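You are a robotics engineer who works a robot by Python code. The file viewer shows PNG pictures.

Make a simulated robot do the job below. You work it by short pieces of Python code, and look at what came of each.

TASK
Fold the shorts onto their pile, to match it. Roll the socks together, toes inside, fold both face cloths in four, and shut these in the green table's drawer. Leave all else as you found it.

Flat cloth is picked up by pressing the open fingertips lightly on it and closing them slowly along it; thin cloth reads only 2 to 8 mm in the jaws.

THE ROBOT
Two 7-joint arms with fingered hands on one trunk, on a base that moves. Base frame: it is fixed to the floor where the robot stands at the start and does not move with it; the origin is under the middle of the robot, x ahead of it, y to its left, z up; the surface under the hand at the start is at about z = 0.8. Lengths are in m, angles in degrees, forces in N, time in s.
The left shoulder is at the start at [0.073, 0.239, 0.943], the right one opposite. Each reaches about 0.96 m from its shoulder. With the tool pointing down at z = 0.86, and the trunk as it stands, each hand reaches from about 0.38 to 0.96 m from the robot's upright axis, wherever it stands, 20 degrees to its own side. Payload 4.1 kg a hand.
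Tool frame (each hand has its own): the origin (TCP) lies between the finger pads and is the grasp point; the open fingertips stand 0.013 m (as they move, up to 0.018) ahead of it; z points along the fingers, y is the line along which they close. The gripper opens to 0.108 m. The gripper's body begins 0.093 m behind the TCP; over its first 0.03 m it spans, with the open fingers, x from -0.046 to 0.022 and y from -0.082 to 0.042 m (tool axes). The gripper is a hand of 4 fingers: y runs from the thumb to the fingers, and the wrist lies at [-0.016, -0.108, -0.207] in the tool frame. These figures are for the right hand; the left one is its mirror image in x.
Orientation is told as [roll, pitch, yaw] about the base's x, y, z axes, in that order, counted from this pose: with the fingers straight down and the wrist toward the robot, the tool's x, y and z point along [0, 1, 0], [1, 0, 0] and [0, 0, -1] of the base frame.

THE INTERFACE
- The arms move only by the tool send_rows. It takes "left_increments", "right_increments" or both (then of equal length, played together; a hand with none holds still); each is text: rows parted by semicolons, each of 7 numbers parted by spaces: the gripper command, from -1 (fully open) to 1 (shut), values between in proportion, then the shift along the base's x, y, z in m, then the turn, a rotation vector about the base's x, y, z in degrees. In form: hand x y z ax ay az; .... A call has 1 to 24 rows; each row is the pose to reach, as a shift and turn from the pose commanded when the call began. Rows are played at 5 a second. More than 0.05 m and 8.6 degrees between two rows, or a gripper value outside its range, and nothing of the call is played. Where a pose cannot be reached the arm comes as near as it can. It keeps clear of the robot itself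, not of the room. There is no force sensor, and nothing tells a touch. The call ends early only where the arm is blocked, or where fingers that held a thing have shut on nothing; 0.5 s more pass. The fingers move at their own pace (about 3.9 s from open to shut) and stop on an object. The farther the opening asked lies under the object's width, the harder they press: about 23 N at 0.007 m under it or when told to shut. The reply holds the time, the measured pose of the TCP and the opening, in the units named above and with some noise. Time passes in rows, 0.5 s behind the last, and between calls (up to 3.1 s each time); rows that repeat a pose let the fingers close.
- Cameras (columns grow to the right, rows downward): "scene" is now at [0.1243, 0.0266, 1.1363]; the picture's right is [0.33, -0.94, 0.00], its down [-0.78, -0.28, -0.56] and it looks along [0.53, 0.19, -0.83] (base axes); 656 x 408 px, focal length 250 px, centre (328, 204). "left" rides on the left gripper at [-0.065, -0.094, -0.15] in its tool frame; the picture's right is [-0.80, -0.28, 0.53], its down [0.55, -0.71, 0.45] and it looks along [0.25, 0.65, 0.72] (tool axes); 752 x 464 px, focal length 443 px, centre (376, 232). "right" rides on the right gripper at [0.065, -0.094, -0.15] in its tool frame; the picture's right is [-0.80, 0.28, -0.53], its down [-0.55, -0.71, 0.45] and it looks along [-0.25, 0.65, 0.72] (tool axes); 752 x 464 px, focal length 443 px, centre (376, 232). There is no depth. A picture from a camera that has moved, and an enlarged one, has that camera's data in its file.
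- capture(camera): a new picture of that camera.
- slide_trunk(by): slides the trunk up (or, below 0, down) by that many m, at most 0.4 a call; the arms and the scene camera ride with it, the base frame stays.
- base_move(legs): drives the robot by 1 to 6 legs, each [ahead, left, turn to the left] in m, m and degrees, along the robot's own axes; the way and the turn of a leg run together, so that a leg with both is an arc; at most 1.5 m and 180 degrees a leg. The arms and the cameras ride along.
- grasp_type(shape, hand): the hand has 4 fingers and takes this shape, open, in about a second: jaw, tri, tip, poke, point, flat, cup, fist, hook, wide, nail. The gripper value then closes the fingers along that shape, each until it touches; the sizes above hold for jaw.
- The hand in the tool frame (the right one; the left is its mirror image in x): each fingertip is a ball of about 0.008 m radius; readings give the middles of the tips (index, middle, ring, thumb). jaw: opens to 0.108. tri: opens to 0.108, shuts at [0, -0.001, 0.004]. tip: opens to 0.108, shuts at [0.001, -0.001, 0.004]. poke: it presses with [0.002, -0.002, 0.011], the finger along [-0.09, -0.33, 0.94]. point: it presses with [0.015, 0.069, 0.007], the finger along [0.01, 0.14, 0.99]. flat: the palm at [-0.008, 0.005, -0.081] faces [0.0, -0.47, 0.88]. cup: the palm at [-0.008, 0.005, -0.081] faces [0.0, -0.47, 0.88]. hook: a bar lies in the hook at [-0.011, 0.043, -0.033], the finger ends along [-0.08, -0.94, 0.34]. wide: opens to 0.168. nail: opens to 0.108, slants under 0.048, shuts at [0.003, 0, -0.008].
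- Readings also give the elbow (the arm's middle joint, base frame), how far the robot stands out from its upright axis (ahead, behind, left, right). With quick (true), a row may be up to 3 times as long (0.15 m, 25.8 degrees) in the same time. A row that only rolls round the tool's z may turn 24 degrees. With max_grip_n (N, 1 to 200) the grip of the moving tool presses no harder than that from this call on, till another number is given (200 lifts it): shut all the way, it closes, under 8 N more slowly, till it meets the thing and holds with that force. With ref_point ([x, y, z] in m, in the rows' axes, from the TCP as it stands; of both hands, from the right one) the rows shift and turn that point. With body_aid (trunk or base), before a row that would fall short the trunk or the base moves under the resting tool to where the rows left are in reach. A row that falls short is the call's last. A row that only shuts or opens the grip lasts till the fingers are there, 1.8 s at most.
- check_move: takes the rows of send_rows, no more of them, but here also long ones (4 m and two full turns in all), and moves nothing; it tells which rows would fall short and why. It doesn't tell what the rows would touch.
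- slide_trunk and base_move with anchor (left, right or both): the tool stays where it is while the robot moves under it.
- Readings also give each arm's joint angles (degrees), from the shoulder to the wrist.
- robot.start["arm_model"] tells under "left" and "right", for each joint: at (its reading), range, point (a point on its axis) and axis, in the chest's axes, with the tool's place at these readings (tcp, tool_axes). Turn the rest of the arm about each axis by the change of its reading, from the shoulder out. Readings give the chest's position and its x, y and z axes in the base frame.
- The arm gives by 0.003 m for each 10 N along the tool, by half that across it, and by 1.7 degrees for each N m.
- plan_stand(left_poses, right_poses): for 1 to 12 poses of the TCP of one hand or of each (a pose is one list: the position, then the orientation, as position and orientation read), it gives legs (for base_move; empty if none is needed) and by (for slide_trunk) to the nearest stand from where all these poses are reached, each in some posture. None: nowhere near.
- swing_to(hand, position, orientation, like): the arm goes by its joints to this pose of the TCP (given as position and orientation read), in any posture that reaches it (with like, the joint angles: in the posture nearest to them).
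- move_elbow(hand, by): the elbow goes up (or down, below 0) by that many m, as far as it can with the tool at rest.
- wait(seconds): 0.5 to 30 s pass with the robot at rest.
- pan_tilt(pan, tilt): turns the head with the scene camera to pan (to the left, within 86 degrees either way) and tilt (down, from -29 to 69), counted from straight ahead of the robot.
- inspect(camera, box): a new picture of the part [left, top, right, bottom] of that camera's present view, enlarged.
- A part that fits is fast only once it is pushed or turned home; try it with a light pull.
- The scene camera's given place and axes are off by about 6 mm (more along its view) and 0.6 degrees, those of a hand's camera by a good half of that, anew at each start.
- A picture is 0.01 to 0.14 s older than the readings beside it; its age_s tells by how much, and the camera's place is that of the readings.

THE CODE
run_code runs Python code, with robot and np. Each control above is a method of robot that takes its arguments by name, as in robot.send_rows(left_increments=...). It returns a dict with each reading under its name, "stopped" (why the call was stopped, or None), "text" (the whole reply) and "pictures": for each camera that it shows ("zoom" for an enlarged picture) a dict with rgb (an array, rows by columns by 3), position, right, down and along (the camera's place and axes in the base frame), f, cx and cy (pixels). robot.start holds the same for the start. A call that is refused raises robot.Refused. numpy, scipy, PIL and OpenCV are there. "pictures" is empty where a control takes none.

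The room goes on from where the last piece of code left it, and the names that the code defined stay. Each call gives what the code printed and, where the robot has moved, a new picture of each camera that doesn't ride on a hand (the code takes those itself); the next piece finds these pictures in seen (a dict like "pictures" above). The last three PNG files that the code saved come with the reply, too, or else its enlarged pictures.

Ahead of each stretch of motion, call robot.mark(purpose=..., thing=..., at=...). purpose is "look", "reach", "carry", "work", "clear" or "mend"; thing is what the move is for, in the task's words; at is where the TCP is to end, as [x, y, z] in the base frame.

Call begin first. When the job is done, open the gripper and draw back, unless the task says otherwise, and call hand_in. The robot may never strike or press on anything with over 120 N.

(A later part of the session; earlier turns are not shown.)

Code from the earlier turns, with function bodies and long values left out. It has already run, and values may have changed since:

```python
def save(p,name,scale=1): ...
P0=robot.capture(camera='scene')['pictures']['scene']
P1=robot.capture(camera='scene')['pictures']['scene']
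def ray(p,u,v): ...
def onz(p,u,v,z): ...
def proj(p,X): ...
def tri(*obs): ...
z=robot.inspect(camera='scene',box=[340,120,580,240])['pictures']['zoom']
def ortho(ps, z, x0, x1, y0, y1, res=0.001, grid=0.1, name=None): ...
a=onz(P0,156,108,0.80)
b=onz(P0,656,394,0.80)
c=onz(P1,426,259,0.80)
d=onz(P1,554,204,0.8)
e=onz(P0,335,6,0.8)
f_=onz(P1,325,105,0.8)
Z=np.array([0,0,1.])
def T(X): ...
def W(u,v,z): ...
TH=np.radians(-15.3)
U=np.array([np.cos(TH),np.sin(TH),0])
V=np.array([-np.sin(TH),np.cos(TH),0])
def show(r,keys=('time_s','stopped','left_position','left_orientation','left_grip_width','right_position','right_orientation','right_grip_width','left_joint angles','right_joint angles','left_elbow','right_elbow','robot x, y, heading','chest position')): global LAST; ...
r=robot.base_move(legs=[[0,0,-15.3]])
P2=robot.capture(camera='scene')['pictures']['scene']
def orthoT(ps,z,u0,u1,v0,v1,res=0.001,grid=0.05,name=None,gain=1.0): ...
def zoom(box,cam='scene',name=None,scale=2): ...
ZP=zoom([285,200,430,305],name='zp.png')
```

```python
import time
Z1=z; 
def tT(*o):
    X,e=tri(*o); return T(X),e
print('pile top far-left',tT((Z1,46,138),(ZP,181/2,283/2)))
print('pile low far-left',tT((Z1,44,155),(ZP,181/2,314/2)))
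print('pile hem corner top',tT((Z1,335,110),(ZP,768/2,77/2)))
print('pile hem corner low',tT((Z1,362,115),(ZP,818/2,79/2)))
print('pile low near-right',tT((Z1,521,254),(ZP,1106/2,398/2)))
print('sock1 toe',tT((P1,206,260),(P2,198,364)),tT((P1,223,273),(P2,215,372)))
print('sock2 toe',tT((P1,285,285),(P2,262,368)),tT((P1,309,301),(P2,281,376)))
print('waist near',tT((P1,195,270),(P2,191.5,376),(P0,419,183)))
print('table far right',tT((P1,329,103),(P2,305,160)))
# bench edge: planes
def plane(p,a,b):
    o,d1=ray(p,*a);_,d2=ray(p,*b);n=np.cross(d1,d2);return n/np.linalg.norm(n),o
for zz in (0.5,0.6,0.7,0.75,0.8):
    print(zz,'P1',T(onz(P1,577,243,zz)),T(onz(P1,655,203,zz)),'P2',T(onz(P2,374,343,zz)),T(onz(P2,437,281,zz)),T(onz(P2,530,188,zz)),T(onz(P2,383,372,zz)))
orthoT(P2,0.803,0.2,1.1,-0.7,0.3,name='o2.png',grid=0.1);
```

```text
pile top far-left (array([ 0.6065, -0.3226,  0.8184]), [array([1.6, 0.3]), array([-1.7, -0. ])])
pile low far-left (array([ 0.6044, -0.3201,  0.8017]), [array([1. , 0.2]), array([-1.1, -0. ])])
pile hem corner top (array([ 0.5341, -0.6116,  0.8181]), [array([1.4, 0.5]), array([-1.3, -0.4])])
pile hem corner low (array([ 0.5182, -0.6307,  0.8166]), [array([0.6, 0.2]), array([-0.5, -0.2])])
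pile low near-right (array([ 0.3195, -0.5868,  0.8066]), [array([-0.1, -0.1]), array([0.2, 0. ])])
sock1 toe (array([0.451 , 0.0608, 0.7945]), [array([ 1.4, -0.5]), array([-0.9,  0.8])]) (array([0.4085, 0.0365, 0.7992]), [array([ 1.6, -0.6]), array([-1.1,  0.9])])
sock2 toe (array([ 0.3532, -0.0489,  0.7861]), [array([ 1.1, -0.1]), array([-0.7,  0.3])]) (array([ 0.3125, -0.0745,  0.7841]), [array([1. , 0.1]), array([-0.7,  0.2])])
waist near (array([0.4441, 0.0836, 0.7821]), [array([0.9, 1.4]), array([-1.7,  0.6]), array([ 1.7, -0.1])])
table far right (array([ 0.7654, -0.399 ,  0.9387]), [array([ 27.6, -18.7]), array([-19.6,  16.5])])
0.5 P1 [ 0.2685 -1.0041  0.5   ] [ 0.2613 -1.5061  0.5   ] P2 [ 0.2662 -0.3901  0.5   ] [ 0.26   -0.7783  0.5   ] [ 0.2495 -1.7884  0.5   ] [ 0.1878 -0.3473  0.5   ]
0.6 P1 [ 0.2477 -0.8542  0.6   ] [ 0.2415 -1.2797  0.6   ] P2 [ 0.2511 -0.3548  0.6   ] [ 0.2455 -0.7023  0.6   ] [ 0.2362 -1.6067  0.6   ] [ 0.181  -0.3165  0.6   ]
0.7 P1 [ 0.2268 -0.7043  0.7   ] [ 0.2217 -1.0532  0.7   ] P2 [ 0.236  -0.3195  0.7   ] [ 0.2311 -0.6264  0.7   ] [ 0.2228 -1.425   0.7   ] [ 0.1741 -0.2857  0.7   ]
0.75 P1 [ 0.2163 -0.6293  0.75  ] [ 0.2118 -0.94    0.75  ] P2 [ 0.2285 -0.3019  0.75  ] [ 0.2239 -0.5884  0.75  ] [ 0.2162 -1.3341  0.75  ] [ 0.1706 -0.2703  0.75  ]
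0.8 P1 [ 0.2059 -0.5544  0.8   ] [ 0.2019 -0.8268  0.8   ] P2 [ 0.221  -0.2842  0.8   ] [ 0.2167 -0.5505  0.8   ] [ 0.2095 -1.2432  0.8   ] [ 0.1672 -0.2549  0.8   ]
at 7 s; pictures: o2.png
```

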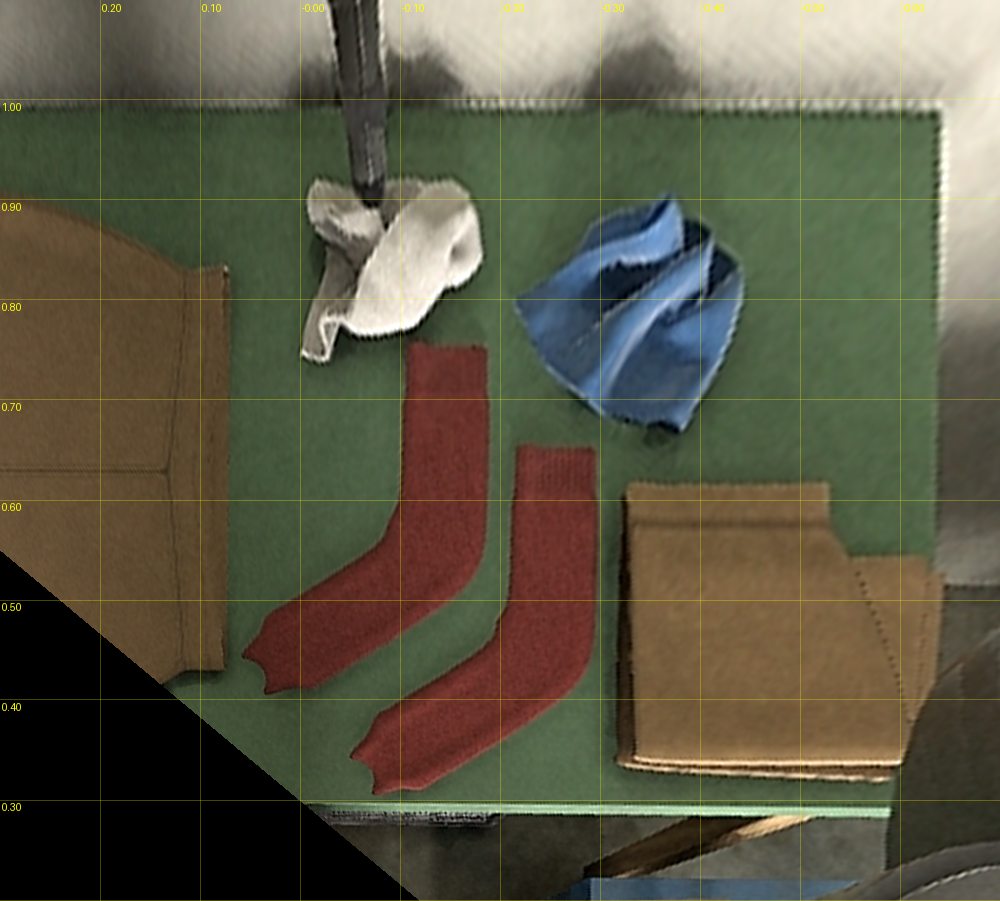

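```python
from scipy.spatial.transform import Rotation as Rot, Slerp
from scipy.optimize import least_squares
R00=np.array([[0,1,0],[1,0,0],[0,0,-1.]])
RT=Rot.from_euler('z',np.degrees(TH),degrees=True).as_matrix()
def Rrpy(r,p,y): return Rot.from_euler('xyz',[r,p,y],degrees=True).as_matrix()@R00
def rpy(R): return Rot.from_matrix(R@R00.T).as_euler('xyz',degrees=True)
def OT(r=0,p=0,y=0): return Rrpy(r,p,y)      # orientation in the table frame
AM=robot.start['arm_model']
def fk(h,q):
    m=AM[h]; R=np.eye(3); t=np.zeros(3); pts=[]
    for i in range(7):
        a=np.array(m['axis'][i]);a/=np.linalg.norm(a);p=np.array(m['point'][i])
        pts.append(R@p+t)
        Ri=Rot.from_rotvec(a*np.radians(q[i]-m['at'][i])).as_matrix()
        t=R@(p-Ri@p)+t; R=R@Ri
    return R@np.array(m['tcp'])+t, R@np.array(m['tool_axes']).T, pts
def ik(h,p,R,q0,w=0.002):
    m=AM[h]; lo=np.array(m['range'])[:,0]+3; hi=np.array(m['range'])[:,1]-3
    q0=np.clip(np.array(q0,float),lo+0.1,hi-0.1)
    def f(q):
        pp,RR,_=fk(h,q)
        return np.r_[(pp-p)*100,Rot.from_matrix(RR@R.T).as_rotvec()*20,(q-q0)*w]
    s=least_squares(f,q0,bounds=(lo,hi),max_nfev=60)
    return s.x,np.linalg.norm(s.fun[:3])/100,np.degrees(np.linalg.norm(s.fun[3:6])/20)
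def reach(h,base,poses,q0=None,verbose=True):
    # base=(u,v,heading in table frame,chest z); poses in table frame
    q=q0 if q0 is not None else LAST[h+'_joint angles']
    Rb=Rot.from_euler('z',base[2],degrees=True).as_matrix(); c=np.array([base[0],base[1],base[3]])+Rb@[0.006,0,0]
    for p,R in poses:
        q,e,a=ik(h,Rb.T@(np.array(p)-c),Rb.T@R,q)
        pts=fk(h,q)[2]
        if verbose: print(h,np.round(p,2),np.round(rpy(R)),'err %.3f %.1f'%(e,a),np.round(q),'elbow',np.round(Rb@pts[3]+c,2))
    return q
def stT(r=None):
    r=r or LAST; o={}
    for h in ('left','right'):
        o[h]=(T(r[h+'_position']),RT.T@Rrpy(*r[h+'_orientation']))
    return o
for cz in (1.1,1.24):
    print('chest',cz)
    reach('left',(0.03,0.33,0,cz),[((0.93,0.55,0.815),OT(0,-10,0)),((0.8,0.55,1.05),OT(0,-10,0)),((0.63,0.55,1.1),OT(0,-10,0)),((0.45,0.55,1.05),OT(0,-10,0)),((0.32,0.55,0.83),OT(0,-10,0))])
    reach('right',(0.03,0.33,0,cz),[((0.82,0.11,0.815),OT(0,0,0)),((0.63,0.11,1.0),OT(0,-10,0)),((0.44,0.11,0.83),OT(0,-20,0))])
def Wp(p,R): return list(W(*p))+list(rpy(RT@R))
print(robot.plan_stand(left_poses=[Wp((0.93,0.55,0.815),OT(0,0,0)),Wp((0.32,0.55,0.83),OT(0,0,0))],right_poses=[Wp((0.82,0.11,0.815),OT()),Wp((0.44,0.11,0.83),OT())])['text'])
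```

```text
chest 1.1
left [0.93 0.55 0.82] [  0. -10.   0.] err 0.000 0.0 [ 58.  24. -34.  57.  25. -57.  33.] elbow [0.46 0.64 0.95]
left [0.8  0.55 1.05] [  0. -10.   0.] err 0.000 0.0 [ 61.  36. -24.  98.  34. -97.  40.] elbow [0.46 0.72 1.  ]
left [0.63 0.55 1.1 ] [  0. -10.   0.] err 0.000 0.0 [  61.   53.  -23.  132.   54. -112.   63.] elbow [0.41 0.81 1.05]
left [0.45 0.55 1.05] [  0. -10.   0.] err 0.062 20.4 [  63.   66.  -18.  141.   92. -112.   79.] elbow [0.37 0.86 1.11]
left [0.32 0.55 0.83] [  0. -10.   0.] err 0.070 24.5 [-57. -20. -49. 141. -70. -46.  15.] elbow [-0.15  0.38  0.87]
right [0.82 0.11 0.82] [0. 0. 0.] err 0.000 0.0 [  69.   48.  -64.   68. -120.   57. -141.] elbow [ 0.45 -0.1   1.06]
right [0.63 0.11 1.  ] [  0. -10.   0.] err 0.000 0.0 [  76.   74.  -55.  119. -119.   77. -116.] elbow [ 0.35 -0.21  1.17]
right [0.44 0.11 0.83] [  0. -20.   0.] err 0.044 14.1 [  -7.   31.   12.  141. -139.   77. -166.] elbow [ 0.09 -0.11  0.78]
chest 1.24
left [0.93 0.55 0.82] [  0. -10.   0.] err 0.000 0.0 [ 56.  15. -34.  33.  21. -36.  31.] elbow [0.45 0.59 1.06]
left [0.8  0.55 1.05] [  0. -10.   0.] err 0.000 0.0 [ 47.  31. -25.  98.  22. -86.  38.] elbow [0.41 0.71 1.05]
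left [0.63 0.55 1.1 ] [  0. -10.   0.] err 0.000 0.0 [  39.   34.  -19.  134.   25. -112.   47.] elbow [0.37 0.74 1.02]
left [0.45 0.55 1.05] [  0. -10.   0.] err 0.087 21.5 [  33.   47.  -19.  141.   55. -112.   61.] elbow [0.32 0.82 1.05]
left [0.32 0.55 0.83] [  0. -10.   0.] err 0.014 3.7 [-25.  49. -56. 141. -44. -66.  74.] elbow [-0.03  0.83  1.  ]
right [0.82 0.11 0.82] [0. 0. 0.] err 0.000 0.0 [  62.   41.  -69.   57. -124.   44. -140.] elbow [ 0.45 -0.07  1.14]
right [0.63 0.11 1.  ] [  0. -10.   0.] err 0.000 0.0 [  61.   69.  -58.  121. -137.   72. -109.] elbow [ 0.36 -0.21  1.23]
right [0.44 0.11 0.83] [  0. -20.   0.] err 0.008 6.0 [ -24.   23.   -0.  137. -161.   55. -169.] elbow [-0.03 -0.05  0.91]
legs: [[0.15, 0.225, 0.0], [0.0, 0.0, -15.0]]
by: 0.0
at 7 s; pictures: scene
```

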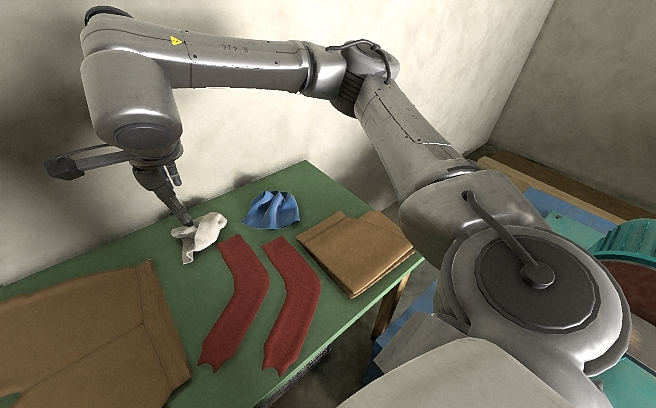

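```python
print('shelf foot',T(onz(P0,45,174,0)),'bin',T(onz(P0,80,138,0)),'wall foot',T(onz(P0,150,75,0)),T(onz(P0,200,90,0)))
def baseT(r=None):
    x,y,hd=(r or LAST)['robot x, y, heading']; t=T([x,y,0]); return np.array([t[0],t[1],hd-np.degrees(TH)])
def goto_base(u,v,hd=0,anchor=None):
    b=baseT(); d=np.array([u,v])-b[:2]; c,s=np.cos(np.radians(b[2])),np.sin(np.radians(b[2]))
    dl=np.array([c*d[0]+s*d[1],-s*d[0]+c*d[1]]); a=np.radians(hd-b[2])
    if abs(a)>1e-3:
        M=np.array([[np.sin(a),-(1-np.cos(a))],[1-np.cos(a),np.sin(a)]])/a
        dl=np.linalg.solve(M,dl)
    kw={'anchor':anchor} if anchor else {}
    r=robot.base_move(legs=[[float(dl[0]),float(dl[1]),float(hd-b[2])]],**kw); return r
def brief(r):
    global LAST; LAST=r
    s=stT(r)
    print('t',r['time_s'],'stopped',r['stopped'],'base',np.round(baseT(r),3),'chest z',r['chest position'][2])
    for h in ('left','right'):
        print(' ',h,np.round(s[h][0],4),np.round(rpy(s[h][1]),1),'w',r[h+'_grip_width'],'q',np.round(r[h+'_joint angles']),'elb',np.round(T(r[h+'_elbow']),2))
def cap(c='scene'): return robot.capture(camera=c)['pictures'][c]
if T(onz(P0,45,174,0))[1]>1.15:
    robot.mark(purpose='reach',thing='the shorts',at=list(W(0.52,0.82,1.16)))
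    r=goto_base(0.03,0.33,0); brief(r)
    r=robot.pan_tilt(pan=0,tilt=55); brief(r)
    P3=cap(); save(P3,'s3.png',2)
    orthoT(P3,0.805,0.2,1.1,-0.2,0.8,name='o3.png',grid=0.1)
```

```text
shelf foot [-0.0417  2.0093  0.    ] bin [0.2369 2.1626 0.    ] wall foot [0.968 2.481 0.   ] [1.0633 1.9563 0.    ]
t 10.1 stopped None base [0.033 0.329 0.2  ] chest z 1.2414
  left [0.5227 0.8174 1.1602] [-0.2  0.1 -0.1] w 0.1076 q [  8.  75.  24. 129.  75. -94.  34.] elb [0.16 0.94 1.16]
  right [0.5898 0.2693 1.1465] [-0.2  0.  -0.1] w 0.1079 q [  88.   50.  -59.  112. -114.   95. -102.] elb [ 0.46 -0.08  1.32]
t 11.6 stopped None base [0.033 0.328 0.2  ] chest z 1.2414
  left [0.5228 0.8157 1.1609] [-0.1  0.1 -0.1] w 0.1076 q [  8.  75.  24. 129.  75. -94.  34.] elb [0.16 0.94 1.16]
  right [0.5896 0.2677 1.1467] [-0.1  0.  -0.1] w 0.1079 q [  88.   50.  -59.  112. -114.   95. -102.] elb [ 0.46 -0.08  1.32]
at 12 s; pictures: scene, s3.png, o3.png
```

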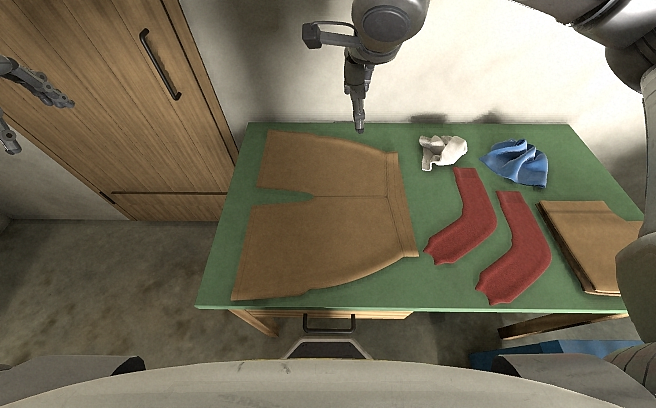

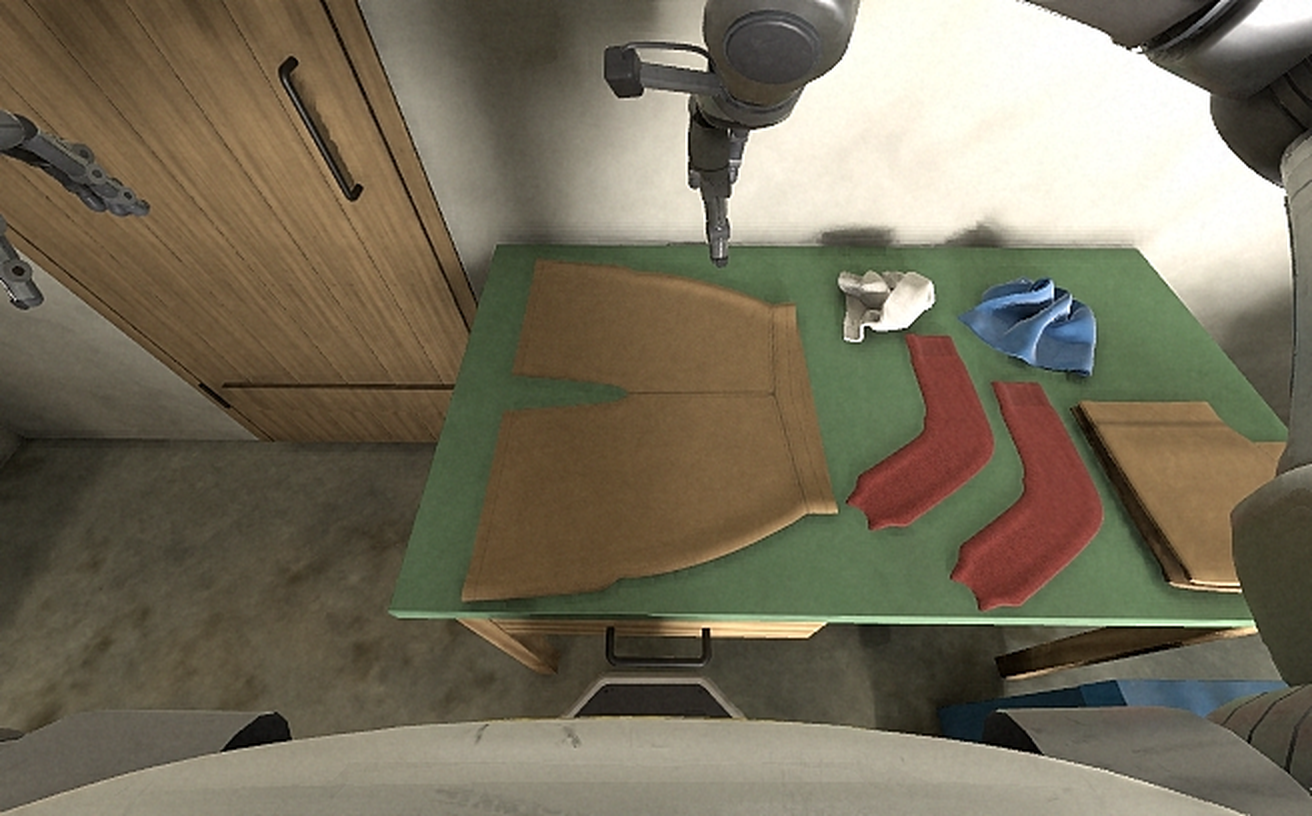

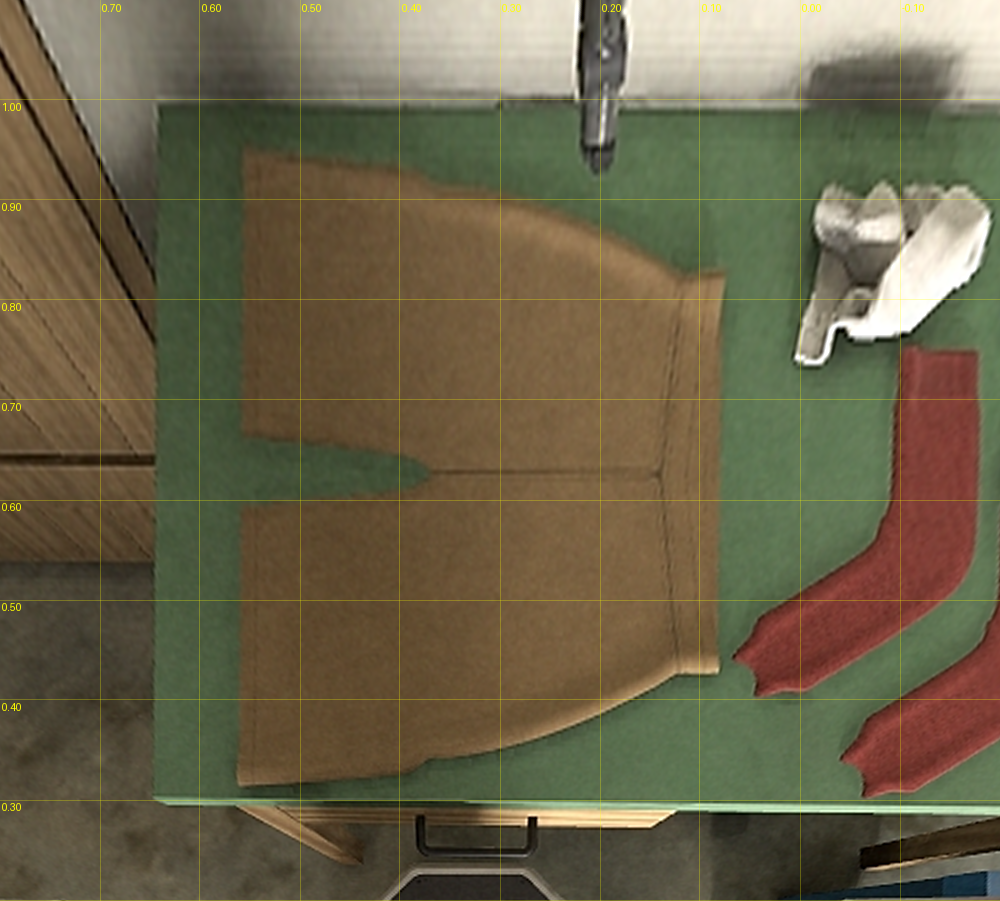

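```python
print('wall',T(onz(P3,60,219,0)),T(onz(P3,120,220,0)))
Za=zoom([220,115,430,310],name='za.png')
Zb=zoom([350,135,430,185],name='zb.png')
Zc=zoom([360,225,440,275],name='zc.png')
CMD={}; GRIP={'left':-1.0,'right':-1.0}
def sync(r=None):
    s=stT(r)
    for h in s: CMD[h]=(s[h][0].copy(),s[h][1].copy())
sync()
def gw(w): return float(np.clip(1-w/0.054,-1,1))
from scipy.interpolate import PchipInterpolator
def _curve(h,wps,start=None,smooth=True):
    p0,R0,g0=start if start is not None else (CMD[h][0],CMD[h][1],GRIP[h])
    ps=[np.array(p0,float)];Rs=[R0];gs=[g0]
    for w in wps:
        p,R,g=(list(w)+[None,None])[:3]
        ps.append(ps[-1] if p is None else np.array(p,float));Rs.append(Rs[-1] if R is None else R);gs.append(gs[-1] if g is None else g)
    return np.array(ps),Rot.from_matrix(np.array(Rs)),np.array(gs)
def plan(left=None,right=None,step=0.04,ang=7.0,ns=None,smooth=True,ease=True):
    hs={h:_curve(h,w) for h,w in (('left',left),('right',right)) if w is not None}
    K=len(next(iter(hs.values()))[0])-1
    n=[]
    for k in range(K):
        m=0.3
        for ps,Rs,gs in hs.values():
            st=step[k] if hasattr(step,'__len__') else step
            m=max(m,np.linalg.norm(ps[k+1]-ps[k])/st,np.degrees((Rs[k+1]*Rs[k].inv()).magnitude())/ang)
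        if ns is not None and ns[k]: m=max(m,ns[k])
        n.append(m)
    t=np.r_[0,np.cumsum(n)]
    N=int(np.ceil(t[-1]-1e-6))
    while True:
        tt=np.linspace(0,t[-1],N+1); out={}; ok=True
        for h,(ps,Rs,gs) in hs.items():
            P=PchipInterpolator(t,ps)(tt) if (smooth and K>1) else np.stack([np.interp(tt,t,ps[:,i]) for i in range(3)],1)
            RR=Slerp(t,Rs)(np.clip(tt,0,t[-1])); G=np.interp(tt,t,gs)
            if np.linalg.norm(np.diff(P,axis=0),axis=1).max()>0.049 or np.degrees((RR[1:]*RR[:-1].inv()).magnitude()).max()>8.4: ok=False
            out[h]=[(P[i],RR[i].as_matrix(),G[i]) for i in range(1,N+1)]
        if ok: return out
        N+=1
def rowtxt(h,rows,ref=None):
    p0,R0=ref or CMD[h]; s=[]
    for p,R,g in rows:
        d=RT@(np.array(p)-p0); rv=RT@Rot.from_matrix(R@R0.T).as_rotvec(degrees=True)
        s.append('%.4f %.5f %.5f %.5f %.3f %.3f %.3f'%(np.clip(g,-1,1),*d,*rv))
    return '; '.join(s)
def check(pl):
    N=len(next(iter(pl.values()))); idx=list(range(N)) if N<=24 else sorted(set(np.linspace(0,N-1,24).round().astype(int)))
    r=robot.check_move(**{h+'_increments':rowtxt(h,[rows[i] for i in idx]) for h,rows in pl.items()})
    print('check (%d rows):'%N,r['text'][:900]); return r
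def play(pl,quiet=False,**kw):
    global LAST
    N=len(next(iter(pl.values()))); nc=int(np.ceil(N/24)); b=np.linspace(0,N,nc+1).round().astype(int)
    for i in range(nc):
        part={h:rows[b[i]:b[i+1]] for h,rows in pl.items()}
        r=robot.send_rows(**{h+'_increments':rowtxt(h,rows) for h,rows in part.items()},**kw); LAST=r
        for h,rows in part.items(): CMD[h]=(np.array(rows[-1][0],float),rows[-1][1]); GRIP[h]=rows[-1][2]
        s=stT(r); err={h:s[h][0]-CMD[h][0] for h in part}
        bad=r['stopped'] or max(np.linalg.norm(e) for e in err.values())>0.015
        if bad:
            print('!!',r['text'][:700]); sync(r); break
    if not quiet:
        brief(r); print('  err',{h:np.round(e,4) for h,e in err.items()})
    r['bad']=bool(bad)
    return r
def mark(purpose,thing,p): robot.mark(purpose=purpose,thing=thing,at=[float(x) for x in W(*p)])
orthoT(Za,0.806,0.28,1.0,0.02,0.62,res=0.0007,name='oa.png');
```

```text
wall [1.0385 2.1221 0.    ] [1.0304 1.7165 0.    ]
at 12 s; pictures: zb.png, zc.png, oa.png
```

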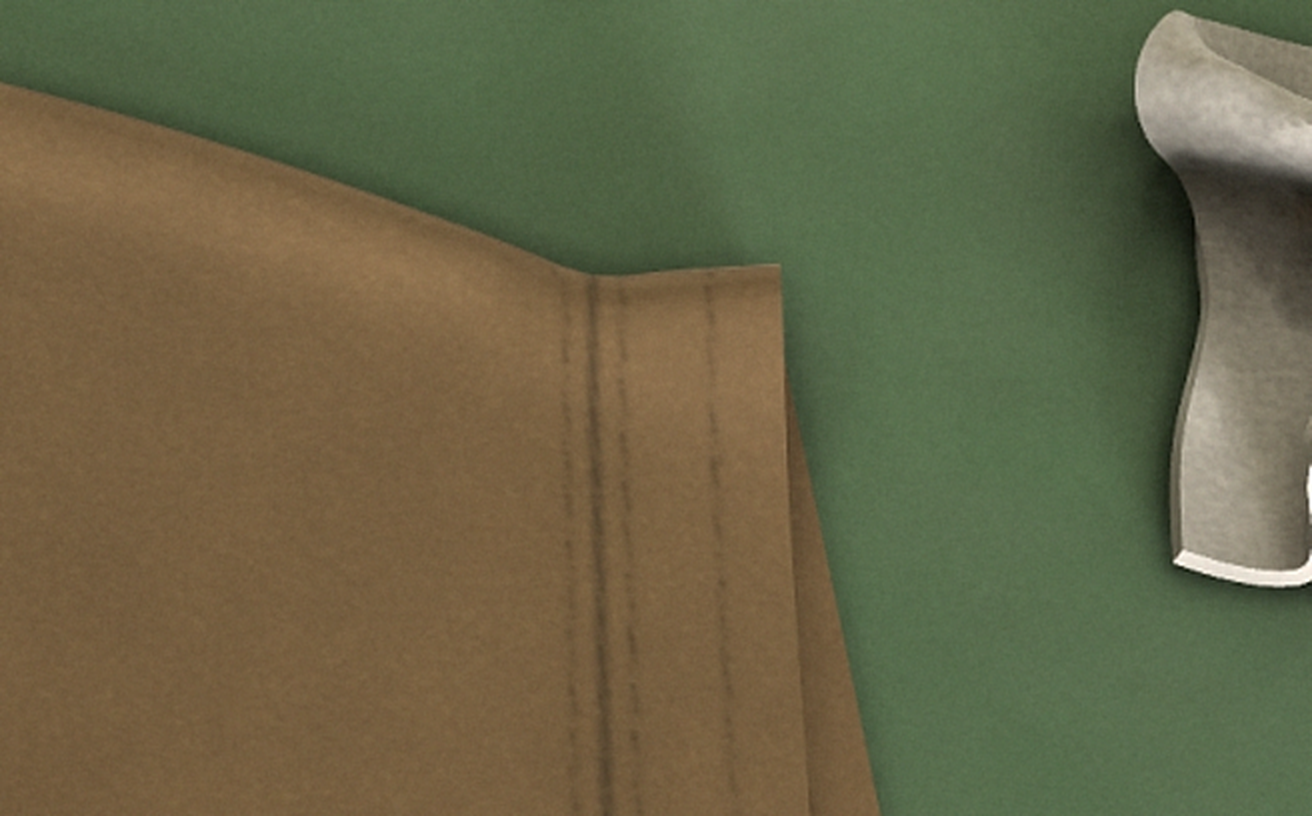

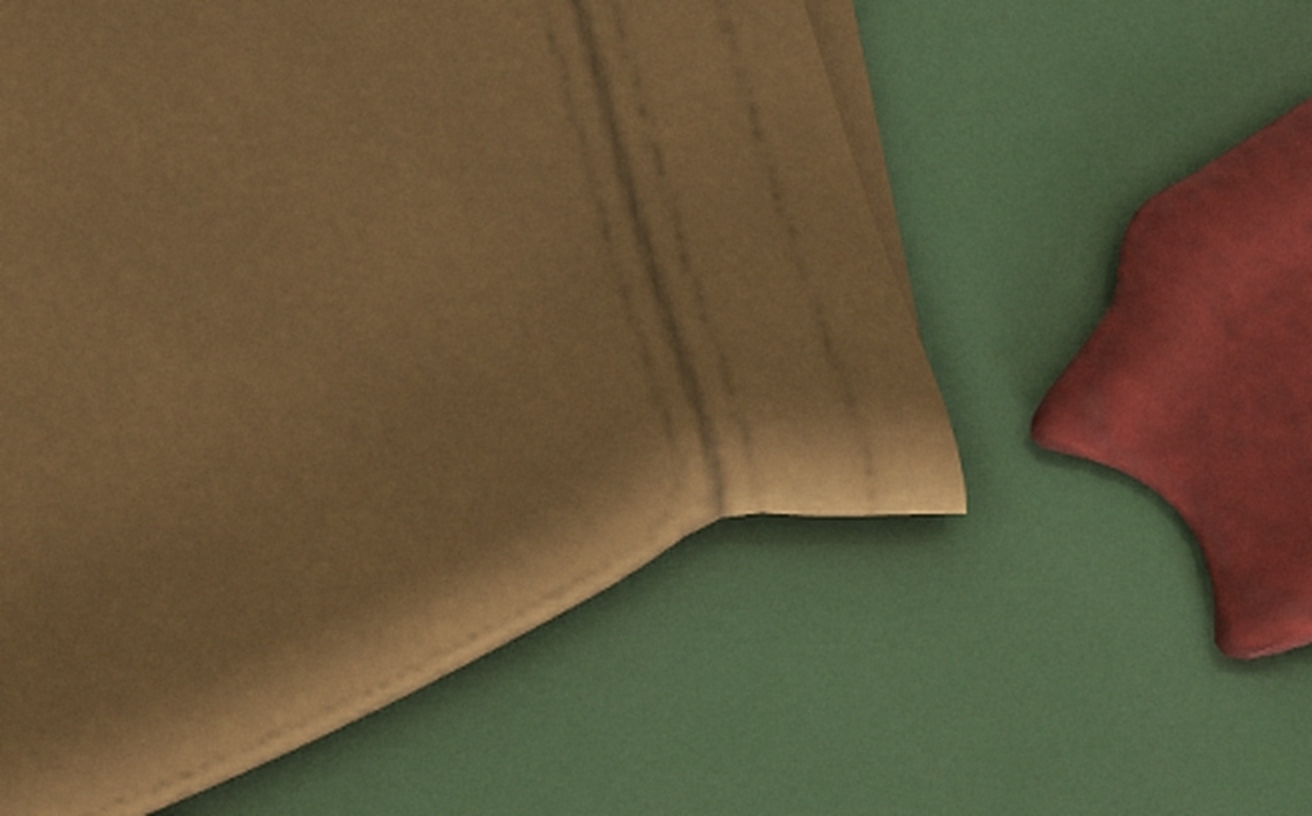

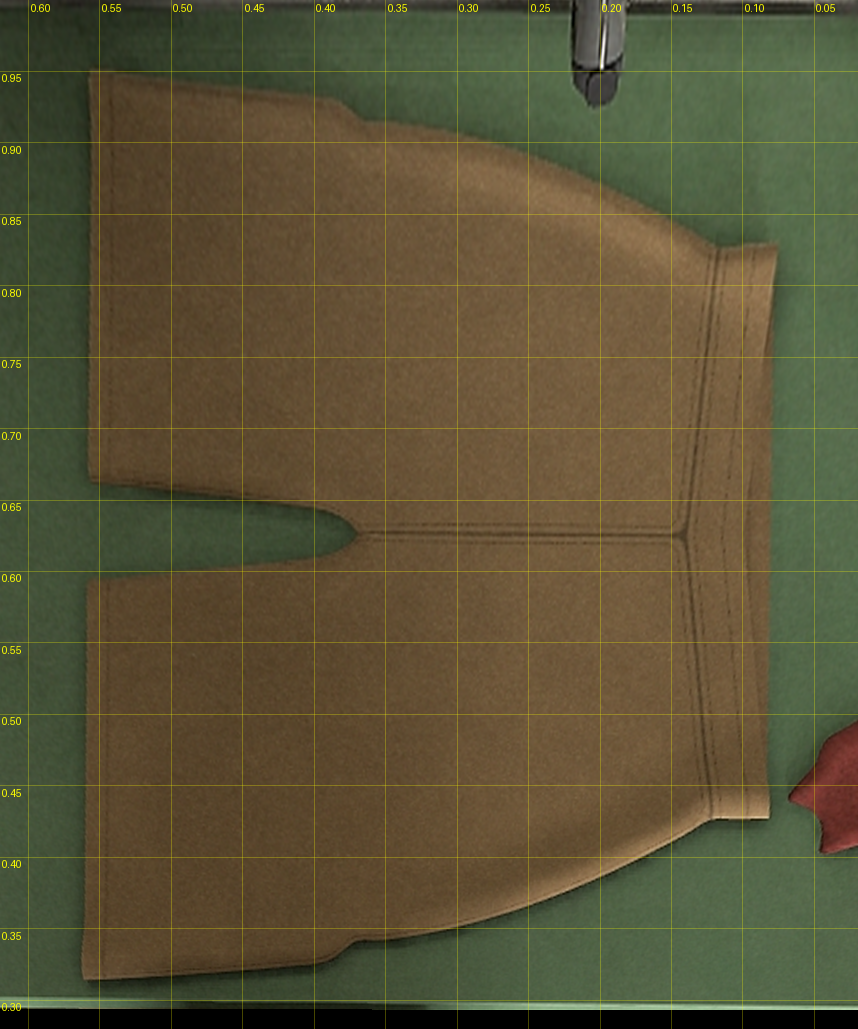

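```python
pl=plan(left=[((0.75,0.62,1.02),OT(),gw(0.08)),((0.935,0.525,0.87),OT(),gw(0.06)),((0.935,0.525,0.81),OT(),gw(0.06))],right=[((0.72,0.17,1.02),OT(),gw(0.08)),((0.815,0.112,0.87),OT(),gw(0.06)),((0.815,0.112,0.81),OT(),gw(0.06))])
check(pl)
for b in [(0.033,0.33,0,1.24),(0.033,0.33,0,1.14),(0.07,0.33,0,1.24)]:
    reach('left',b,[((0.75,0.62,1.02),OT()),((0.935,0.525,0.81),OT())])
for b in [(0.033,0.33,0,1.24),(-0.05,0.33,0,1.24),(-0.1,0.33,0,1.24),(-0.15,0.33,0,1.24)]:
    print(b)
    reach('left',b,[((0.63,0.525,1.11),OT()),((0.48,0.525,0.99),OT()),((0.34,0.525,0.83),OT(0,-20,0))],q0=[47,31,-25,98,22,-86,38])
    reach('right',b,[((0.63,0.112,1.0),OT()),((0.45,0.112,0.83),OT(0,-20,0))])
```

```text
check (17 rows): left hand would fall short: row 16, 17 (row 16: the arm is stretched; short by 0.016 m and 0.0 degrees; the last pose is in reach with the trunk moved by -0.1 m; with body_aid the robot looks for a place from which the rows are in reach)
left fingertips at the last pose, as now bent (base frame): [[1.095, 0.235, 0.807], [1.101, 0.253, 0.807], [1.106, 0.27, 0.811], [0.982, 0.282, 0.809]]
right fingertips at the last pose, as now bent (base frame): [[0.875, -0.115, 0.807], [0.871, -0.134, 0.807], [0.867, -0.151, 0.811], [0.754, -0.098, 0.809]]
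left [0.75 0.62 1.02] [0. 0. 0.] err 0.000 0.0 [ 43.  44. -27. 104.  38. -89.  41.] elbow [0.38 0.79 1.07]
left [0.94 0.52 0.81] [0. 0. 0.] err 0.007 1.6 [  73.   15. -102.   21.   88.  -29.   35.] elbow [0.49 0.55 1.13]
left [0.75 0.62 1.02] [0. 0. 0.] err 0.000 0.0 [ 52.  45. -22. 104.  44. -99.  40.] elbow [0.41 0.78 1.02]
left [0.94 0.52 0.81] [0. 0. 0.] err 0.000 0.0 [ 67.  18. -44.  36.  39. -54.  29.] elbow [0.49 0.59 1.03]
left [0.75 0.62 1.02] [0. 0. 0.] err 0.000 0.0 [ 38.  43. -23. 112.  36. -93.  42.] elbow [0.4  0.79 1.05]
left [0.94 0.52 0.81] [0. 0. 0.] err 0.000 0.0 [ 57.  17. -42.  41.  30. -49.  33.] elbow [0.49 0.6  1.06]
(0.033, 0.33, 0, 1.24)
left [0.63 0.52 1.11] [0. 0. 0.] err 0.000 0.0 [  49.   44.  -29.  130.   45. -112.   62.] elbow [0.41 0.78 1.1 ]
left [0.48 0.52 0.99] [0. 0. 0.] err 0.056 6.9 [  25.   37.  -31.  141.   29. -112.   57.] elbow [0.3  0.77 0.97]
left [0.34 0.52 0.83] [  0. -20.   0.] err 0.000 0.0 [-23.  45. -59. 139. -52. -66.  75.] elbow [-0.02  0.81  0.97]
right [0.63 0.11 1.  ] [0. 0. 0.] err 0.000 0.0 [  69.   68.  -65.  114. -124.   70. -114.] elbow [ 0.38 -0.2   1.26]
right [0.45 0.11 0.83] [  0. -20.   0.] err 0.008 6.2 [ -23.   23.   -1.  136. -161.   55. -169.] elbow [-0.02 -0.05  0.91]
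(-0.05, 0.33, 0, 1.24)
left [0.63 0.52 1.11] [0. 0. 0.] err 0.000 0.0 [  51.   30.  -21.  112.   32. -111.   44.] elbow [0.35 0.7  1.07]
left [0.48 0.52 0.99] [0. 0. 0.] err 0.000 0.0 [  28.   34.  -30.  139.   22. -112.   54.] elbow [0.23 0.75 0.97]
left [0.34 0.52 0.83] [  0. -20.   0.] err 0.000 0.0 [-12.  42. -53. 136. -38. -68.  69.] elbow [-0.04  0.8   0.94]
right [0.63 0.11 1.  ] [0. 0. 0.] err 0.000 0.0 [  70.   62.  -65.   97. -121.   66. -125.] elbow [ 0.32 -0.17  1.24]
right [0.45 0.11 0.83] [  0. -20.   0.] err 0.007 6.1 [ -10.   23.   -1.  127. -161.   59. -169.] elbow [-0.01 -0.06  0.89]
(-0.1, 0.33, 0, 1.24)
left [0.63 0.52 1.11] [0. 0. 0.] err 0.000 0.0 [  55.   30.  -22.  101.   32. -105.   40.] elbow [0.32 0.69 1.09]
left [0.48 0.52 0.99] [0. 0. 0.] err 0.000 0.0 [  31.   30.  -27.  130.   21. -109.   48.] elbow [0.2  0.73 0.97]
left [0.34 0.52 0.83] [  0. -20.   0.] err 0.000 0.0 [-10.  34. -45. 132. -30. -66.  59.] elbow [-0.07  0.77  0.91]
right [0.63 0.11 1.  ] [0. 0. 0.] err 0.000 0.0 [  71.   57.  -64.   85. -120.   64. -132.] elbow [ 0.29 -0.14  1.23]
right [0.45 0.11 0.83] [  0. -20.   0.] err 0.007 6.1 [  -2.   23.   -2.  120. -161.   59. -169.] elbow [-0.01 -0.06  0.89]
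(-0.15, 0.33, 0, 1.24)
left [0.63 0.52 1.11] [0. 0. 0.] err 0.000 0.0 [ 60.  28. -24.  89.  32. -98.  37.] elbow [0.28 0.67 1.11]
left [0.48 0.52 0.99] [0. 0. 0.] err 0.000 0.0 [  35.   29.  -26.  120.   22. -104.   45.] elbow [0.17 0.72 0.98]
left [0.34 0.52 0.83] [  0. -20.   0.] err 0.000 0.0 [ -4.  31. -41. 128. -24. -66.  55.] elbow [-0.08  0.75  0.9 ]
right [0.63 0.11 1.  ] [0. 0. 0.] err 0.000 0.0 [  72.   51.  -63.   72. -118.   62. -140.] elbow [ 0.26 -0.11  1.23]
right [0.45 0.11 0.83] [  0. -20.   0.] err 0.006 5.9 [   4.   23.   -3.  112. -161.   58. -169.] elbow [-0.01 -0.06  0.89]
at 12 s; pictures: scene
```

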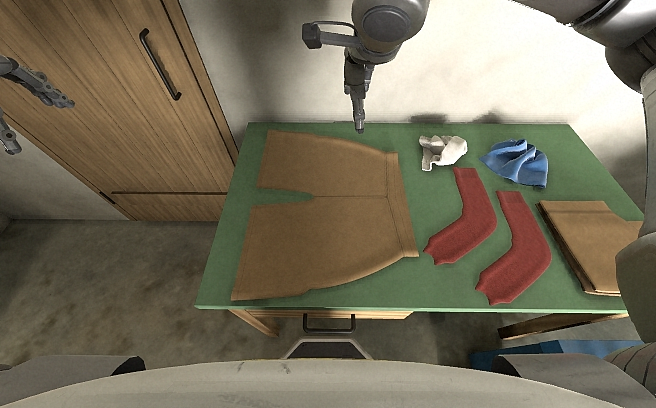

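```python
b=(0.033,0.33,0,1.16)
for seed in ([60,35,-45,70,50,-60,40],[60,35,-45,70,-50,-60,-40],[60,35,45,70,50,60,40]):
    q=reach('right',b,[((0.80,0.112,0.92),OT())],q0=seed)
q=reach('right',b,[((0.80,0.112,0.92),OT())],q0=[60,35,-45,70,50,-60,40])
q0=np.array(LAST['right_joint angles'])
for s in np.linspace(0,1,11):
    p,R,pts=fk('right',q0+(q-q0)*s); print(np.round(p+[0.039,0.33,1.16],2),np.round(R[:,2],2))
```

```text
right [0.8  0.11 0.92] [0. 0. 0.] err 0.000 0.0 [ 56.  44. -47.  94.  41. -78.  52.] elbow [ 0.43 -0.1   1.04]
right [0.8  0.11 0.92] [0. 0. 0.] err 0.000 0.0 [ 50.  -2.  12.  84.  -7. -94.   2.] elbow [0.42 0.14 0.93]
right [0.8  0.11 0.92] [0. 0. 0.] err 0.000 0.0 [ 64. -20.  65.  93. 148.  85. 138.] elbow [0.42 0.26 0.99]
right [0.8  0.11 0.92] [0. 0. 0.] err 0.000 0.0 [ 56.  44. -47.  94.  41. -78.  52.] elbow [ 0.43 -0.1   1.04]
[0.59 0.27 1.07] [ 0.01 -0.   -1.  ]
[0.54 0.35 1.08] [-0.25  0.44 -0.86]
[0.51 0.42 1.13] [-0.41  0.79 -0.45]
[0.51 0.45 1.22] [-0.33  0.94  0.08]
[0.57 0.45 1.29] [0.   0.86 0.51]
[0.66 0.4  1.34] [0.47 0.6  0.65]
[0.76 0.34 1.32] [0.86 0.28 0.44]
[0.83 0.27 1.25] [ 1.    0.   -0.02]
[0.87 0.2  1.15] [ 0.84 -0.13 -0.52]
[0.86 0.15 1.03] [ 0.46 -0.12 -0.88]
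[0.8  0.11 0.92] [-0. -0. -1.]
at 12 s; pictures: none, as the robot has not moved
```

```python
mark('reach','the shorts',(0.815,0.112,0.87))
r=robot.slide_trunk(by=-0.08); brief(r)
try:
    r=robot.swing_to(hand='right',position=[float(x) for x in W(0.78,0.12,0.94)],orientation=[float(x) for x in rpy(RT@OT())],like=[56,44,-47,94,41,-78,52]); brief(r)
except robot.Refused as e: print('refused',e)
sync()
pl=plan(left=[((0.78,0.60,0.99),OT(),gw(0.08)),((0.935,0.525,0.86),OT(),gw(0.06))],right=[((0.80,0.115,0.90),OT(),gw(0.08)),((0.815,0.112,0.86),OT(),gw(0.06))])
c=check(pl)
```

```text
t 13.1 stopped None base [0.033 0.328 0.2  ] chest z 1.162
  left [0.5224 0.8156 1.0814] [-0.1  0.1 -0.1] w 0.1076 q [  8.  75.  24. 129.  75. -95.  34.] elb [0.16 0.94 1.08]
  right [0.5891 0.2675 1.0673] [-0.1  0.  -0.2] w 0.1079 q [  88.   50.  -59.  112. -114.   95. -102.] elb [ 0.46 -0.08  1.24]
t 18.2 stopped None base [0.033 0.328 0.2  ] chest z 1.1617
  left [0.5228 0.8157 1.0808] [-0.1  0.1 -0.1] w 0.1076 q [  8.  74.  24. 129.  75. -95.  34.] elb [0.16 0.94 1.08]
  right [0.78   0.1199 0.9401] [-0.2  0.2  0.1] w 0.1079 q [ 56.  43. -44.  99.  41. -83.  53.] elb [ 0.42 -0.11  1.04]
check (15 rows): every row is in reach
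left fingertips at the last pose, as now bent (base frame): [[1.095, 0.235, 0.858], [1.101, 0.253, 0.857], [1.106, 0.27, 0.861], [0.982, 0.282, 0.859]]
right fingertips at the last pose, as now bent (base frame): [[0.877, -0.114, 0.856], [0.873, -0.133, 0.856], [0.868, -0.15, 0.86], [0.755, -0.097, 0.858]]
at 18 s; pictures: scene
```

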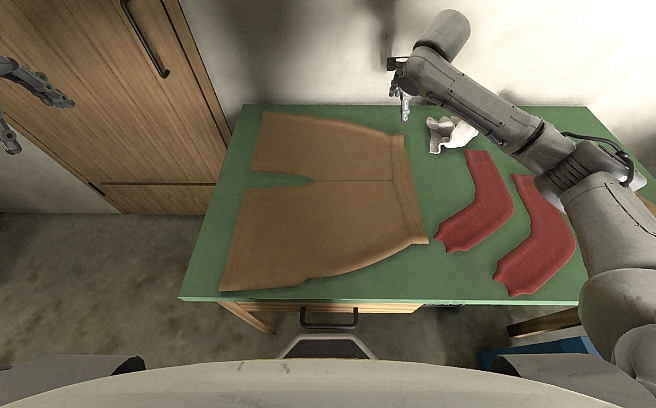

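```python
Ra=cap('right')
r=play(pl)
print(r['left_fingertips'],r['right_fingertips'])
Lb=cap('left');Rb=cap('right')
save(Ra,'ra.png');save(Lb,'lb.png');save(Rb,'rb.png')
```

```text
t 22.5 stopped None base [0.033 0.328 0.2  ] chest z 1.1617
  left [0.9332 0.524  0.8609] [-0.1  0.1 -0.1] w 0.0595 q [ 68.  22. -46.  43.  41. -58.  31.] elb [0.48 0.61 1.06]
  right [0.8151 0.1116 0.8599] [ 0.3 -0.2  0.1] w 0.0598 q [ 53.  40. -48.  87.  36. -72.  51.] elb [ 0.42 -0.09  1.01]
  err {'left': array([-0.0018, -0.001 ,  0.0009]), 'right': array([ 0.0001, -0.0004, -0.0001])}
[[-0.0088, 0.0372, 0.0042], [0.0097, 0.0376, 0.0049], [0.0266, 0.0383, -0.0001], [0.0042, -0.037, 0.0027]] [[0.0075, 0.0367, 0.0044], [-0.0096, 0.0382, 0.004], [-0.027, 0.0383, 0.0003], [-0.0042, -0.0379, 0.0036]]
at 22 s; pictures: scene, ra.png, lb.png, rb.png
```

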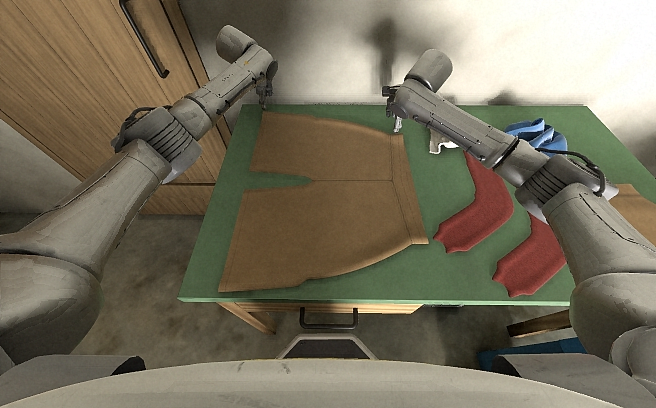

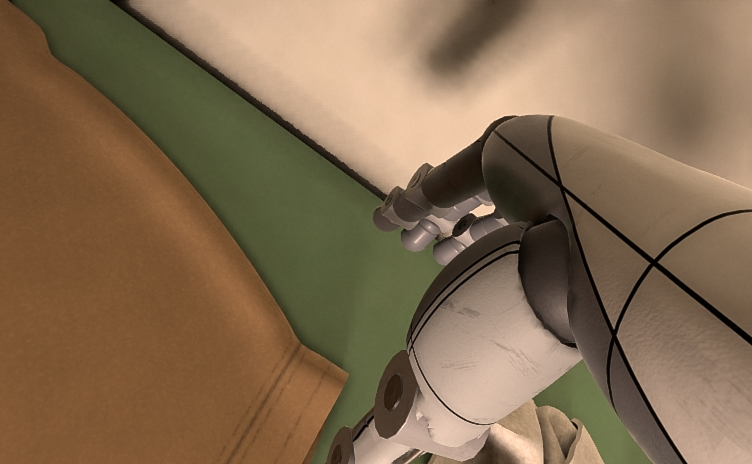

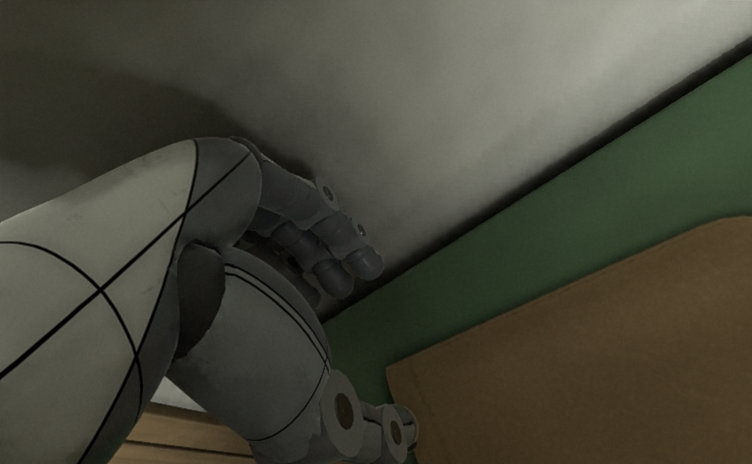

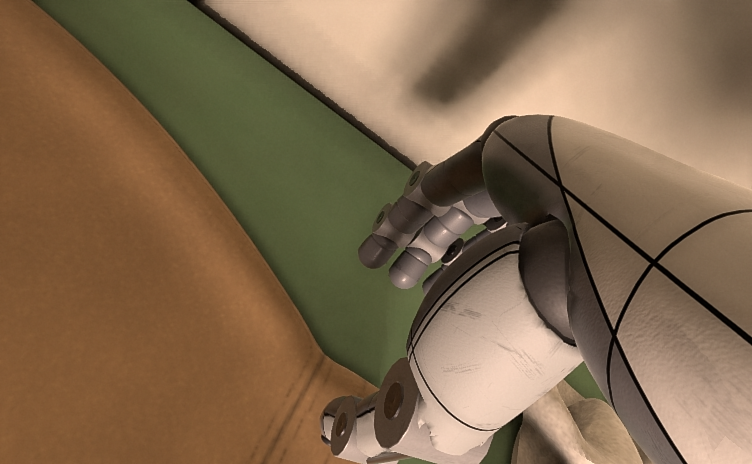

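```python
print('notch',tT((Rb,324,353),(Zb,595/2,277/2)),tT((Ra,302,344),(Zb,595/2,277/2)))
print('waist corner',tT((Ra,349,374),(Zb,780/2,265/2)))
Zd=zoom([245,95,345,160],name='zd.png')
for zz in (0.80,0.805,0.81):
    print(zz,'notch',T(onz(Rb,324,353,zz)),T(onz(Ra,302,344,zz)),'wc',T(onz(Ra,349,374,zz)),'hem',T(onz(Lb,386,367,zz)),'back edge',T(onz(Lb,752,53,zz)),T(onz(Lb,326,321,zz)),T(onz(Rb,205,15,zz)),T(onz(Ra,150,38,zz)))
```

```text
notch (array([0.8086, 0.1188, 0.8241]), [array([-6.9, -2.9]), array([ 8.2, -1.7])]) (array([0.8084, 0.1172, 0.8239]), [array([-6.6, -3.8]), array([11.9, -1.1])])
waist corner (array([0.8009, 0.0827, 0.8354]), [array([-5.7, -1.9]), array([ 9.2, -2.9])])
0.8 notch [0.8204 0.1072 0.8   ] [0.8193 0.1054 0.8   ] wc [0.8176 0.0635 0.8   ] hem [0.9436 0.5557 0.8   ] back edge [0.987  0.3195 0.8   ] [0.9916 0.5853 0.8   ] [0.9873 0.2767 0.8   ] [0.9816 0.3307 0.8   ]
0.805 notch [0.818  0.1089 0.805 ] [0.8171 0.1068 0.805 ] wc [0.8153 0.0657 0.805 ] hem [0.9411 0.5535 0.805 ] back edge [0.9835 0.3228 0.805 ] [0.988  0.5824 0.805 ] [0.981  0.2743 0.805 ] [0.9766 0.3282 0.805 ]
0.81 notch [0.8157 0.1105 0.81  ] [0.8148 0.1082 0.81  ] wc [0.8131 0.0678 0.81  ] hem [0.9387 0.5512 0.81  ] back edge [0.9801 0.3261 0.81  ] [0.9844 0.5794 0.81  ] [0.9747 0.2719 0.81  ] [0.9715 0.3257 0.81  ]
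at 22 s; pictures: zd.png
```

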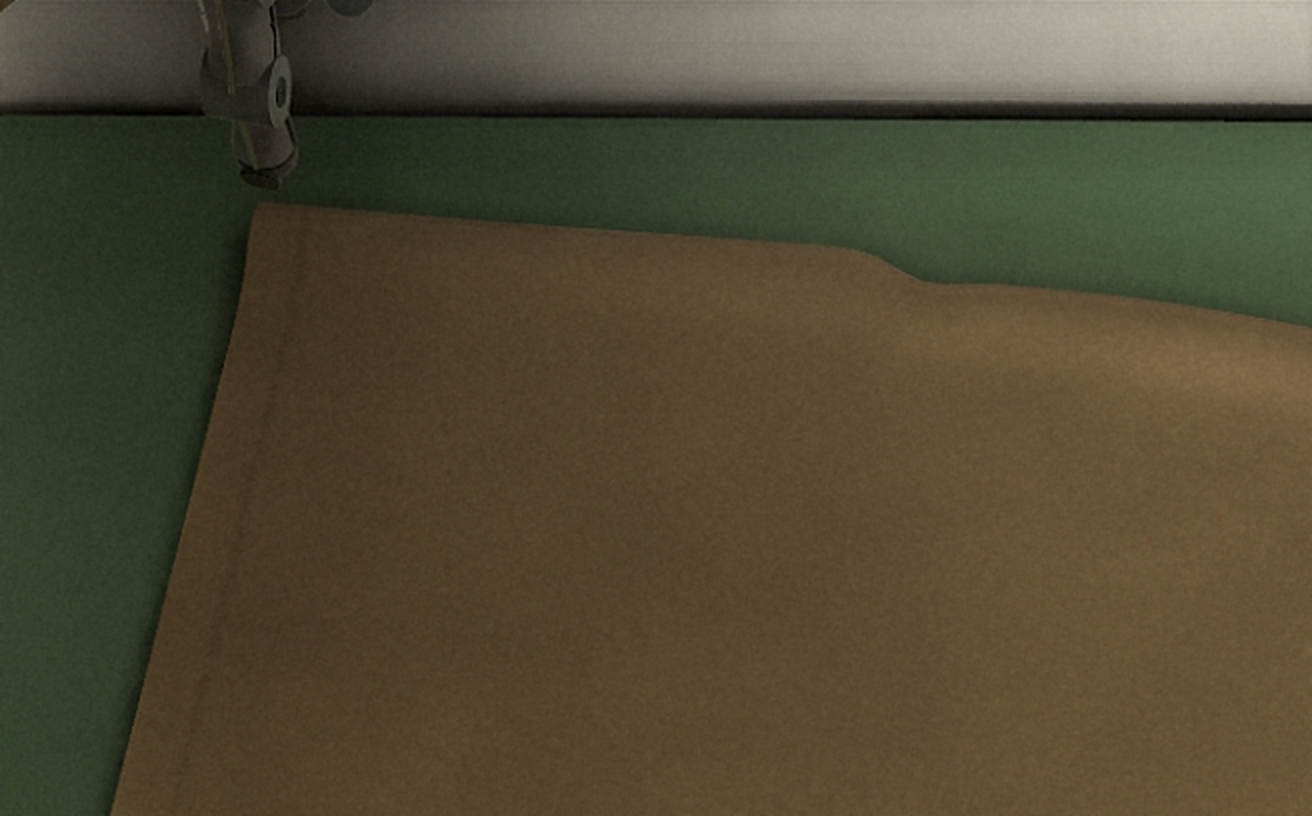

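```python
mark('reach','the shorts',(0.812,0.10,0.812))
pl=plan(left=[((0.934,0.523,0.825),),((0.934,0.523,0.813),)],right=[((0.812,0.10,0.825),),((0.812,0.10,0.813),)],step=[0.02,0.006])
r=play(pl)
def tips(r=None):
    r=r or LAST; s=stT(r)
    for h in ('left','right'):
        ft=np.array(r[h+'_fingertips']); print(h,'tool',ft.tolist(),'\n   z',np.round((s[h][0]+ft@s[h][1].T)[:,2]-0.008,4))
tips()
save(cap('left'),'l.png');save(cap('right'),'r.png')
```

```text
t 23.8 stopped None base [0.033 0.328 0.2  ] chest z 1.1618
  left [0.9323 0.522  0.8143] [-0.1  0.1 -0.1] w 0.0595 q [ 67.  19. -47.  35.  41. -52.  30.] elb [0.48 0.59 1.05]
  right [0.8123 0.0999 0.8148] [ 0.4 -0.1  0.1] w 0.0601 q [ 50.  39. -49.  84.  34. -67.  50.] elb [ 0.41 -0.09  0.99]
  err {'left': array([-0.0017, -0.001 ,  0.0013]), 'right': array([ 0.0003, -0.0001,  0.0018])}
left tool [[-0.0088, 0.0372, 0.0042], [0.0097, 0.0376, 0.0049], [0.0266, 0.0383, -0.0001], [0.0042, -0.037, 0.0027]] 
   z [0.8021 0.8013 0.8063 0.8037]
right tool [[0.0075, 0.0367, 0.0044], [-0.0096, 0.0382, 0.004], [-0.027, 0.0383, 0.0003], [-0.0042, -0.0379, 0.0036]] 
   z [0.8025 0.8028 0.8064 0.8031]
at 24 s; pictures: scene, l.png, r.png
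```

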